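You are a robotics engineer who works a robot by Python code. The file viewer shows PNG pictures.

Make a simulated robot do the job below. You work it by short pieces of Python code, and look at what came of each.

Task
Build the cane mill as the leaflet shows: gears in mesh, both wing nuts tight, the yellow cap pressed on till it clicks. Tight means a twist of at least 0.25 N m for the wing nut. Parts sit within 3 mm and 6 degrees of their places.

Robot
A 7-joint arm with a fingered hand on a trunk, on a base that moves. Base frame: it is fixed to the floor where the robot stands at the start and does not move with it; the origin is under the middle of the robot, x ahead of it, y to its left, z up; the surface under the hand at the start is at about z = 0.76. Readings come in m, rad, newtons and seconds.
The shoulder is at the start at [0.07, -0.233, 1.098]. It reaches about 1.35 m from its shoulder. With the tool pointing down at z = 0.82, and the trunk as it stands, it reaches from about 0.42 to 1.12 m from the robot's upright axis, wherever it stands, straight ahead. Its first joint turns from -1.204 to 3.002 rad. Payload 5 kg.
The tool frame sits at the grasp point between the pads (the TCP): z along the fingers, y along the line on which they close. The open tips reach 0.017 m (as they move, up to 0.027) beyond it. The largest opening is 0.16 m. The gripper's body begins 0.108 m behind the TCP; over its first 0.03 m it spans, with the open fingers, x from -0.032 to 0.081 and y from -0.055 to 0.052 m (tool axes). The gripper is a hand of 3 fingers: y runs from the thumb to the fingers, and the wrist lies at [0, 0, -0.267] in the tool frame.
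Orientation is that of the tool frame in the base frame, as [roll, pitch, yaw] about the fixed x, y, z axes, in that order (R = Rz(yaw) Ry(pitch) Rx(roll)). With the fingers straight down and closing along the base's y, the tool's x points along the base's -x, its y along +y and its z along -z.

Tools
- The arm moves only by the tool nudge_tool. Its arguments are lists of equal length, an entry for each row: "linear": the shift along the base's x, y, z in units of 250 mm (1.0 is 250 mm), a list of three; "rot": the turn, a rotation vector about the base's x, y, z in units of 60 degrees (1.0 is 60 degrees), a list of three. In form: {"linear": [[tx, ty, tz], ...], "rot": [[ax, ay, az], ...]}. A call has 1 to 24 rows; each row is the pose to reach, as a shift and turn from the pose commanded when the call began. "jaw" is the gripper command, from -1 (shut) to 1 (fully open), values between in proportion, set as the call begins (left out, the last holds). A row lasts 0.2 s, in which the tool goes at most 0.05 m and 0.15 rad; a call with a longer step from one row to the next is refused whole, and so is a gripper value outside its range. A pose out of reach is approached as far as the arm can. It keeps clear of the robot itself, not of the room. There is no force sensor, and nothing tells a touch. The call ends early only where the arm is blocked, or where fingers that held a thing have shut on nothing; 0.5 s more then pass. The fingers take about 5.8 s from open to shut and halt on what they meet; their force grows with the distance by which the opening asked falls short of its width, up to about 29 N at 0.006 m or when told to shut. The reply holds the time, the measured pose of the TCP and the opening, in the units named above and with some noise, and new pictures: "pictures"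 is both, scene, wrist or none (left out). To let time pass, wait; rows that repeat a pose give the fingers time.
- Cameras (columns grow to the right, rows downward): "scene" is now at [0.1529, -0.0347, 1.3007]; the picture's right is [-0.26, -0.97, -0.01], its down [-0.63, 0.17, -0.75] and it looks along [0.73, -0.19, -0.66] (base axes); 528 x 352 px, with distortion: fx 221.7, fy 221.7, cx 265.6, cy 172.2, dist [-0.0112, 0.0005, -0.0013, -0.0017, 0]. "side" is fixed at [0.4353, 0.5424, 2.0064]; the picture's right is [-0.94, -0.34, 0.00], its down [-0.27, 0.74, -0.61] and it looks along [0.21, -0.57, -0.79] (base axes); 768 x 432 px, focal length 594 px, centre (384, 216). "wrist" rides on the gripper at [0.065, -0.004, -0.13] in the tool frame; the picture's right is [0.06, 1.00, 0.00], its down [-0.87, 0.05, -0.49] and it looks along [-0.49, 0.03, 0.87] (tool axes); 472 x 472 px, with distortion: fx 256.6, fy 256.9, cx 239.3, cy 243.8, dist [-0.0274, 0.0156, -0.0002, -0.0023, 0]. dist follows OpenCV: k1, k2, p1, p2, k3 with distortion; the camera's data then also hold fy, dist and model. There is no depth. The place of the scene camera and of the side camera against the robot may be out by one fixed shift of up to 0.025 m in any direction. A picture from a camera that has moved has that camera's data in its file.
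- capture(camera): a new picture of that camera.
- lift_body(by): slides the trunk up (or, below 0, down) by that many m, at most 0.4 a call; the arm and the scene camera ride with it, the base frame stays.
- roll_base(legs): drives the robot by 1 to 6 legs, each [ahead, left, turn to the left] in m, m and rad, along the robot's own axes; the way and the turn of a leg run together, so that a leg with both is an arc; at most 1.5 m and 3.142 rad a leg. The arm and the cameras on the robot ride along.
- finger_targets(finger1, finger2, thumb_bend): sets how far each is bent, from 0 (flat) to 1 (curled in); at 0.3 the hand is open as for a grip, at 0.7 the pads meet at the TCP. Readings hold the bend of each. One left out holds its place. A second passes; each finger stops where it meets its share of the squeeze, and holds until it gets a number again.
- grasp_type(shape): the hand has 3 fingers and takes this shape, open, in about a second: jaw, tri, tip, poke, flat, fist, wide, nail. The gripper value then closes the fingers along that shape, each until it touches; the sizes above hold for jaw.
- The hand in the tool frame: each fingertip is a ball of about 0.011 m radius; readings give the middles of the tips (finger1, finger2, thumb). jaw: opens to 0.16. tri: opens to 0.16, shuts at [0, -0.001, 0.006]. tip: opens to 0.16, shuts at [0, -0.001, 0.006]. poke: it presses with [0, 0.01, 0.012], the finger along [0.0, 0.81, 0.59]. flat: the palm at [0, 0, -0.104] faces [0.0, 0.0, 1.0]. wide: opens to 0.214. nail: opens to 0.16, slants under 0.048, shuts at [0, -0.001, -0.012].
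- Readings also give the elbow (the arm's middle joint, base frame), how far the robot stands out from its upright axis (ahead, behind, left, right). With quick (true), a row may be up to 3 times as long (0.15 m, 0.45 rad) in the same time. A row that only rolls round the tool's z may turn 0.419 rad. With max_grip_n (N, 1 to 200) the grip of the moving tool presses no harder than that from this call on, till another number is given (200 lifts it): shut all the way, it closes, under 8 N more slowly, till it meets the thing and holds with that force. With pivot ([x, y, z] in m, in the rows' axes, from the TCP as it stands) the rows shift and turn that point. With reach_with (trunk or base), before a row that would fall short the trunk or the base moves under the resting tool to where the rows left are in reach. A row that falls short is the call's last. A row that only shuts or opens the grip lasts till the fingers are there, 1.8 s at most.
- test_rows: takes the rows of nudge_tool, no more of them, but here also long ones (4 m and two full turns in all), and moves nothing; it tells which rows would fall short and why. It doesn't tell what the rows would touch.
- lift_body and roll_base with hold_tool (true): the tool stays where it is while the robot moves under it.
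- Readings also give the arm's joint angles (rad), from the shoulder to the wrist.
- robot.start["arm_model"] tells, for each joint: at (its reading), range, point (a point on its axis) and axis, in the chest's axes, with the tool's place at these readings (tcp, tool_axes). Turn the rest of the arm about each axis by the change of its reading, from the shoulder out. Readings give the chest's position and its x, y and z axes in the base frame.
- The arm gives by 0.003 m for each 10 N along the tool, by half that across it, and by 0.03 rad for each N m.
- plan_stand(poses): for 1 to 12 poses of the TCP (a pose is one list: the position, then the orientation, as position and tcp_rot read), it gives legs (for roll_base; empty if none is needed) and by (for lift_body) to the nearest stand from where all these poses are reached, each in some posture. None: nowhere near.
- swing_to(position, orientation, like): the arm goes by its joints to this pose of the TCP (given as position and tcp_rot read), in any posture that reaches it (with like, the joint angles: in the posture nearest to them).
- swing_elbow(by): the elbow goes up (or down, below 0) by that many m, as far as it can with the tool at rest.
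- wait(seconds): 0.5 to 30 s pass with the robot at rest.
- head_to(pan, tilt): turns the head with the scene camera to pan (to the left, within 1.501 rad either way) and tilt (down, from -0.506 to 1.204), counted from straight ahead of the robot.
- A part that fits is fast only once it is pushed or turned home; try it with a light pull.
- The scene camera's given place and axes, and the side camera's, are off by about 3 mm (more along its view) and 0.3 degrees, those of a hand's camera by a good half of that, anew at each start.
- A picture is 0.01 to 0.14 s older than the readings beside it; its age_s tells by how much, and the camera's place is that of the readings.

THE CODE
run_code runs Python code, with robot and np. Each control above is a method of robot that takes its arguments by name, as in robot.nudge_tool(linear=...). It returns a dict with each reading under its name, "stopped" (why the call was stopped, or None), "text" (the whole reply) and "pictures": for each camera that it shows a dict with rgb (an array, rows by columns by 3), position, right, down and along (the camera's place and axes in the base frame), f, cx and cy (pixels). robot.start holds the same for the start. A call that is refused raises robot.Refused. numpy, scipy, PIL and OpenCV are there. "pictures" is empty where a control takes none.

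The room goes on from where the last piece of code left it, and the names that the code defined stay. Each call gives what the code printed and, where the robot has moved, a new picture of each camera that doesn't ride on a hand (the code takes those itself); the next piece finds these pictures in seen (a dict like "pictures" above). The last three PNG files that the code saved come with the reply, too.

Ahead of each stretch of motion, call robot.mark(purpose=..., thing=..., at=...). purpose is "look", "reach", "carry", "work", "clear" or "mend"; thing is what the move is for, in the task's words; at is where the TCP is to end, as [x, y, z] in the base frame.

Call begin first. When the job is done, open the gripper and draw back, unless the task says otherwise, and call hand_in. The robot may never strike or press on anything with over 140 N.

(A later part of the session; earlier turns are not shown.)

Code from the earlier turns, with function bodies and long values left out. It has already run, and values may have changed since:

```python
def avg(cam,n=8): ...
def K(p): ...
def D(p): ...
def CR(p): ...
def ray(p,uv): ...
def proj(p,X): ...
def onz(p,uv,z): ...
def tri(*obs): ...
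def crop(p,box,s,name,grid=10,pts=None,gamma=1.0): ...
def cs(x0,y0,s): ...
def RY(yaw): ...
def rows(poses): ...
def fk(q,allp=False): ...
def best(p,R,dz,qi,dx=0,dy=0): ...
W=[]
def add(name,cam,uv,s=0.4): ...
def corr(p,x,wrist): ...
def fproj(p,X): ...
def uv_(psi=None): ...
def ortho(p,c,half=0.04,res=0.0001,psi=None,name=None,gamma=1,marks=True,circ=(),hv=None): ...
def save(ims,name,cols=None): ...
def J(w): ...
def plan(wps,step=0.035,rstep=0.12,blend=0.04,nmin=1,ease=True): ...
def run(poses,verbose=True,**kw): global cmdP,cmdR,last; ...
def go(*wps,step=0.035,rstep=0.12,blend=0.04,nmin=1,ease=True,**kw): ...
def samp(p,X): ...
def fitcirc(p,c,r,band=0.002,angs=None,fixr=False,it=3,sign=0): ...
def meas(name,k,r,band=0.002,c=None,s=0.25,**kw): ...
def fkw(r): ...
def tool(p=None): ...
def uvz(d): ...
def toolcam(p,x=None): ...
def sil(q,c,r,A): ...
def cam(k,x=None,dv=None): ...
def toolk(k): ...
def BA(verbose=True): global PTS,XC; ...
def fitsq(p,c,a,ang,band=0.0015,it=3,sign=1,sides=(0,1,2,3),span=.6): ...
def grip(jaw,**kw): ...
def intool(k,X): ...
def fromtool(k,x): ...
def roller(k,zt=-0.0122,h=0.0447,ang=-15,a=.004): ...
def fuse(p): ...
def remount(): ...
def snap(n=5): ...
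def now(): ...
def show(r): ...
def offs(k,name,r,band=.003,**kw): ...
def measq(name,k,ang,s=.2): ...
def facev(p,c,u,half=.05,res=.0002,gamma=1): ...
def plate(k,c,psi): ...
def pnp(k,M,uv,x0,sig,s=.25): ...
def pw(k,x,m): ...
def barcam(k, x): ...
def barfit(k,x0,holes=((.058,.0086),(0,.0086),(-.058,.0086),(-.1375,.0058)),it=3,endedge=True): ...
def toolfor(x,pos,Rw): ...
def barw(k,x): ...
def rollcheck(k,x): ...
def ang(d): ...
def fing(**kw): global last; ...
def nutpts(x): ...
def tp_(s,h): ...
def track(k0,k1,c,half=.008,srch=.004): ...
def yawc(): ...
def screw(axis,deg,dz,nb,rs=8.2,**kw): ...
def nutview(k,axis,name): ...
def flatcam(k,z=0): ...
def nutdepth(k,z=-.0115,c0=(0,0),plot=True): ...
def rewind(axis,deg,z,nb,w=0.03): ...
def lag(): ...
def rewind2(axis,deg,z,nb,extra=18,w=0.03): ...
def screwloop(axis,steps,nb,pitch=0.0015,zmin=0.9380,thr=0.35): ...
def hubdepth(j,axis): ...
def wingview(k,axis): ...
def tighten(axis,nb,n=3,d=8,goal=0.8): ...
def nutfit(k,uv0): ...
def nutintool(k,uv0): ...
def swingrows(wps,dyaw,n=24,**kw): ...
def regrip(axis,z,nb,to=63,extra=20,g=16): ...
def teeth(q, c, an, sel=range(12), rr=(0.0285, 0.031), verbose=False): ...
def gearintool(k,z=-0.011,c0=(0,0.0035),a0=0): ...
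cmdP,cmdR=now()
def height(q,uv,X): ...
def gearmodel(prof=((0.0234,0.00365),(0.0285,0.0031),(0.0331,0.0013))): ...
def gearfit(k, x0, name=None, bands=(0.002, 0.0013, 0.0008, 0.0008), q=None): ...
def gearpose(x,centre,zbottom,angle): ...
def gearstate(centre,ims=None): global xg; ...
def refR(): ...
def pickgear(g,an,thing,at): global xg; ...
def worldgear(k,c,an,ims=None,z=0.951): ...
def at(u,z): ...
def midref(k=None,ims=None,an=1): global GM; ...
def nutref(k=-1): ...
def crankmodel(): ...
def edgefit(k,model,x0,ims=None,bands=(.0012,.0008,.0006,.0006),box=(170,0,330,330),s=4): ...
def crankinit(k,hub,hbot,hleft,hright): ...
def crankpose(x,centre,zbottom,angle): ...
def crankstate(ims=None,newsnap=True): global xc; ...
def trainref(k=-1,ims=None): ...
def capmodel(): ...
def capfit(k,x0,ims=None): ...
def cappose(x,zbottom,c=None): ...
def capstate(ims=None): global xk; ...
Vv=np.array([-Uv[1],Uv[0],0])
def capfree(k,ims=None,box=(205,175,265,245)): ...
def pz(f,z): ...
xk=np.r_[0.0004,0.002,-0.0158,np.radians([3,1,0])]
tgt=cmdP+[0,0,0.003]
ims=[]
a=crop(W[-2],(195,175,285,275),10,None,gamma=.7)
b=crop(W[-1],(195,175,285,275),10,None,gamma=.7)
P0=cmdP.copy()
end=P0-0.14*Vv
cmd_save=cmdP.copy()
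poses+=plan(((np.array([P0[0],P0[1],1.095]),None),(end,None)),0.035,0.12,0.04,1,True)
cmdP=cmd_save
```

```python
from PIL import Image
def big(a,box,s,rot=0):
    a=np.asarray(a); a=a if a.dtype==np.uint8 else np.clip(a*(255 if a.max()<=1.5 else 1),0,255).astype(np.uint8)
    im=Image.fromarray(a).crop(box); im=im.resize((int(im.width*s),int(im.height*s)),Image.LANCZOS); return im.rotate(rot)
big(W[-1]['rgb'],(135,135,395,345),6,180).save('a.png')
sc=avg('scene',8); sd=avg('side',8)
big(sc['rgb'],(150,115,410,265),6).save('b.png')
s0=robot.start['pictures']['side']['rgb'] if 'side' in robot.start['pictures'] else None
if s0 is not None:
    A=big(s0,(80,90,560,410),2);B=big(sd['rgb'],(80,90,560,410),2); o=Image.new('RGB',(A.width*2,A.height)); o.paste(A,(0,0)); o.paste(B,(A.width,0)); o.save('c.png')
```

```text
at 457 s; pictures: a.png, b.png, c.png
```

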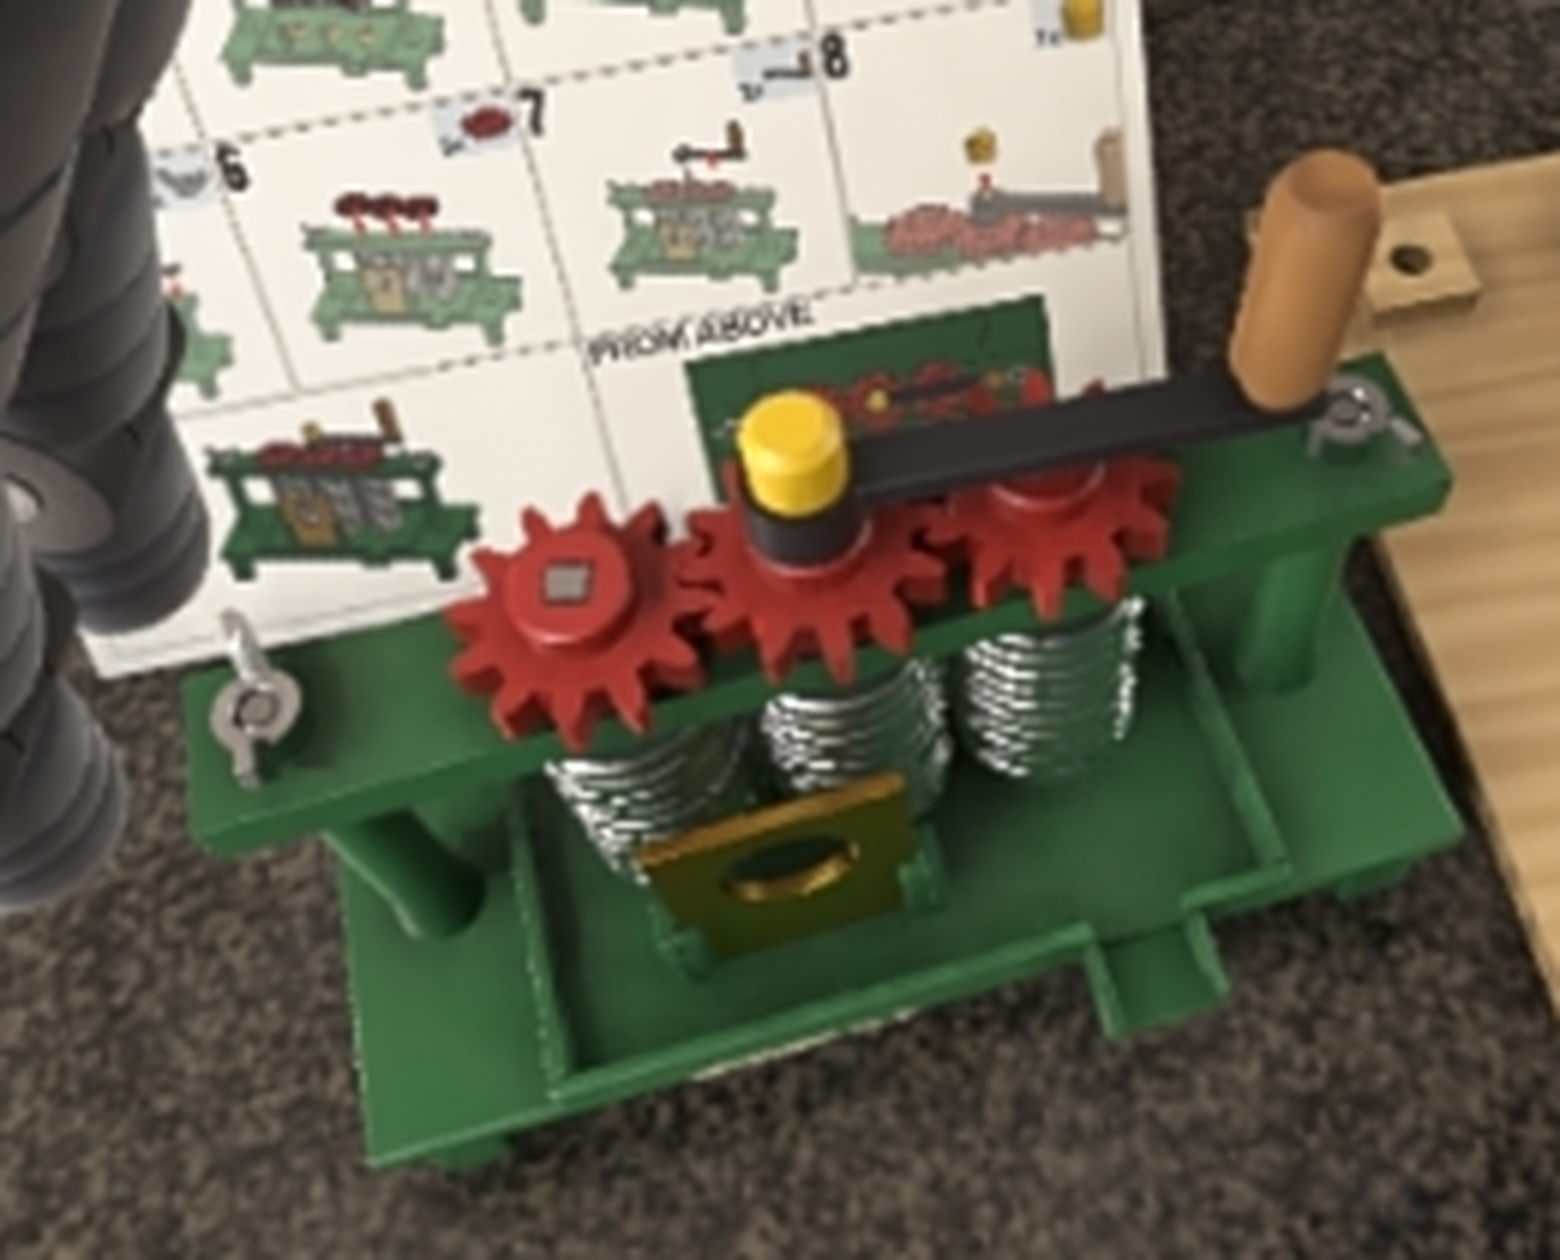

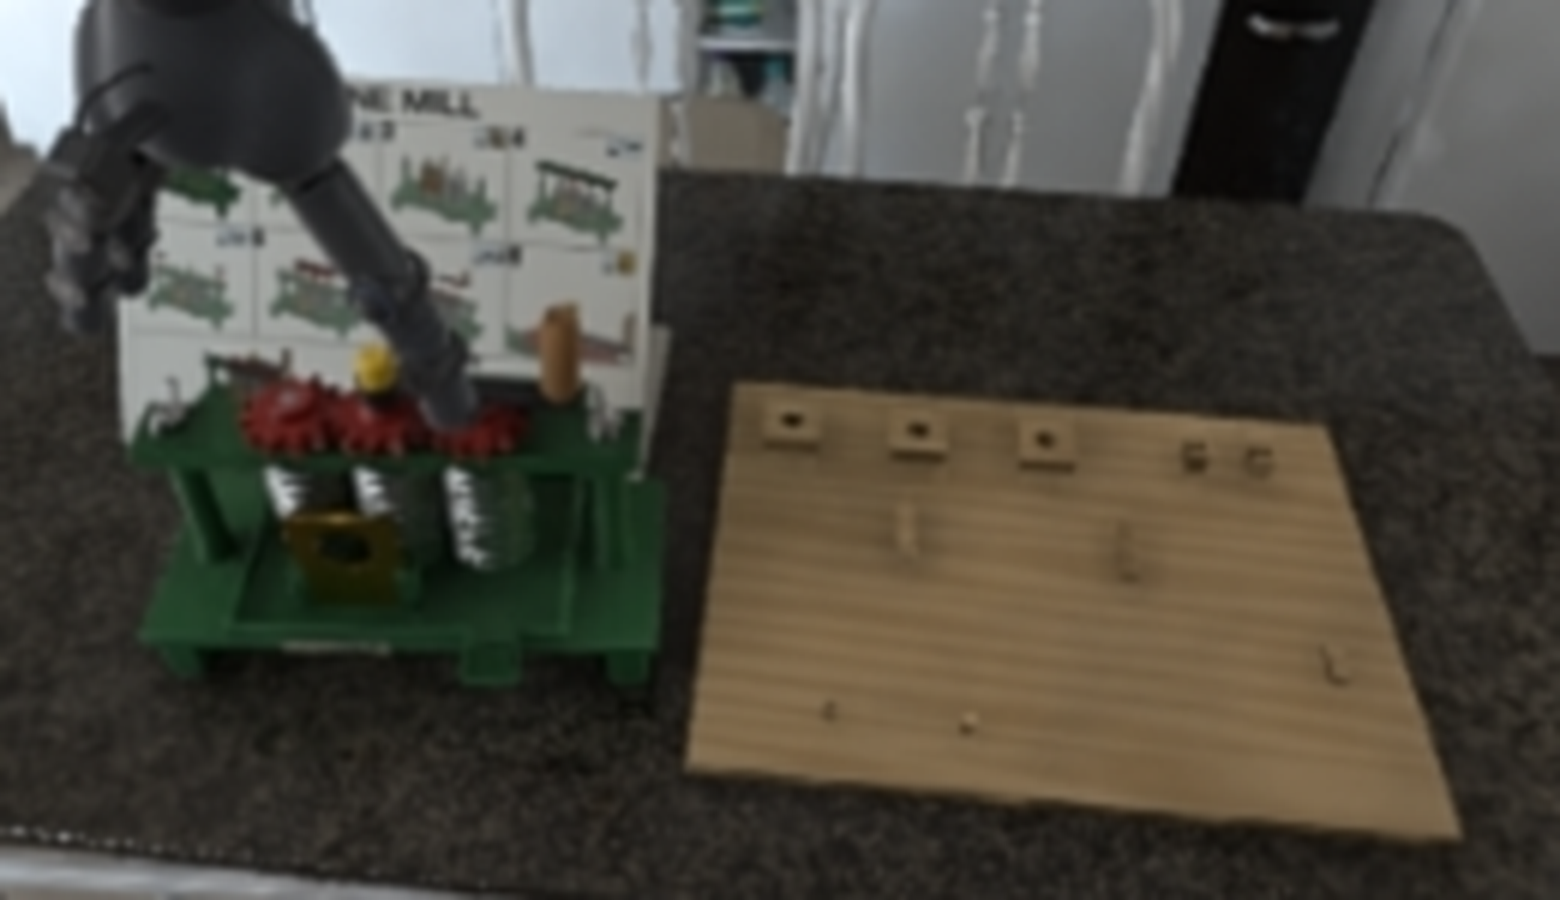

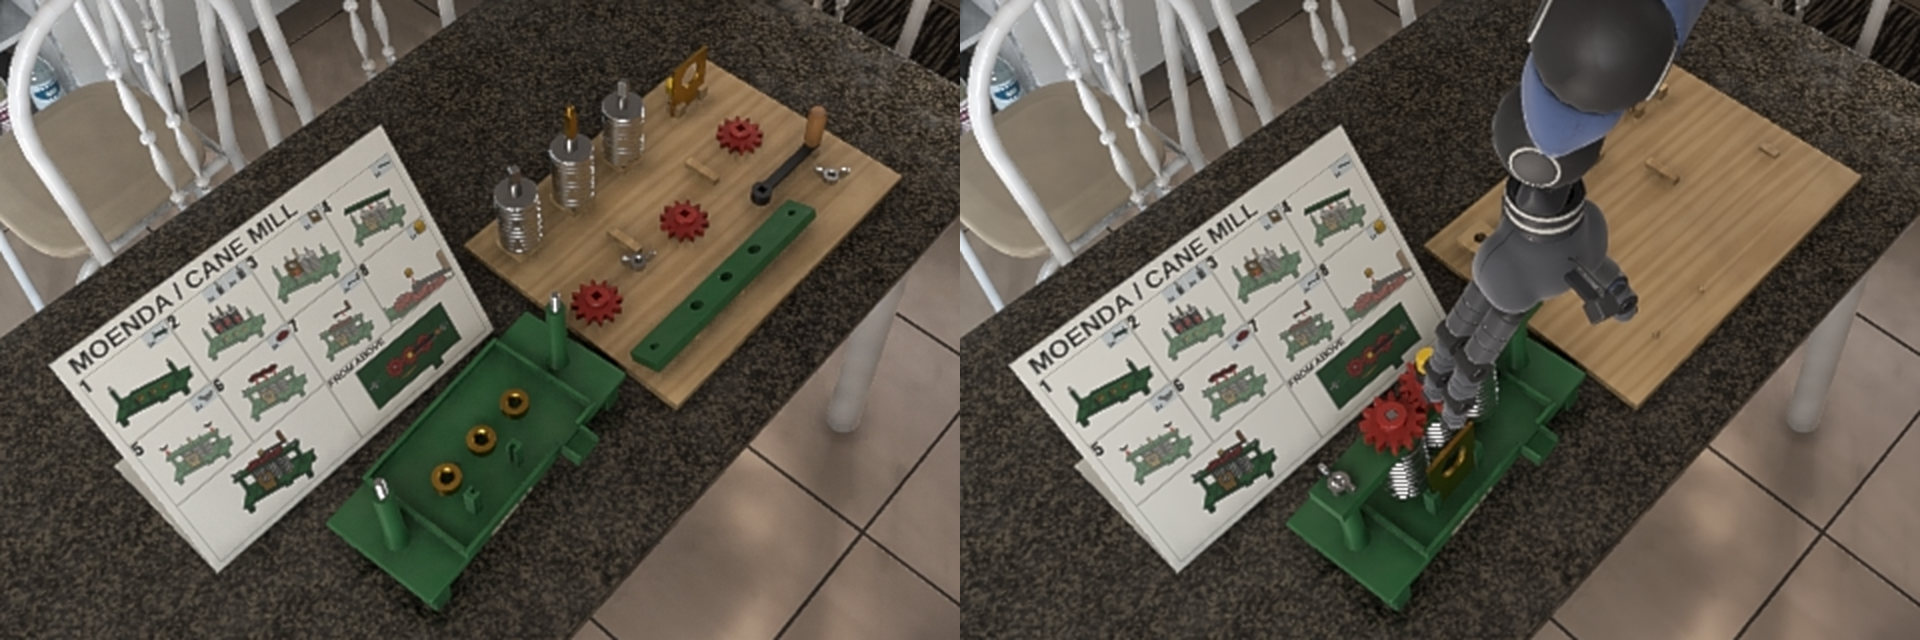

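Request:
hand_in()

```text
Handed in.
```

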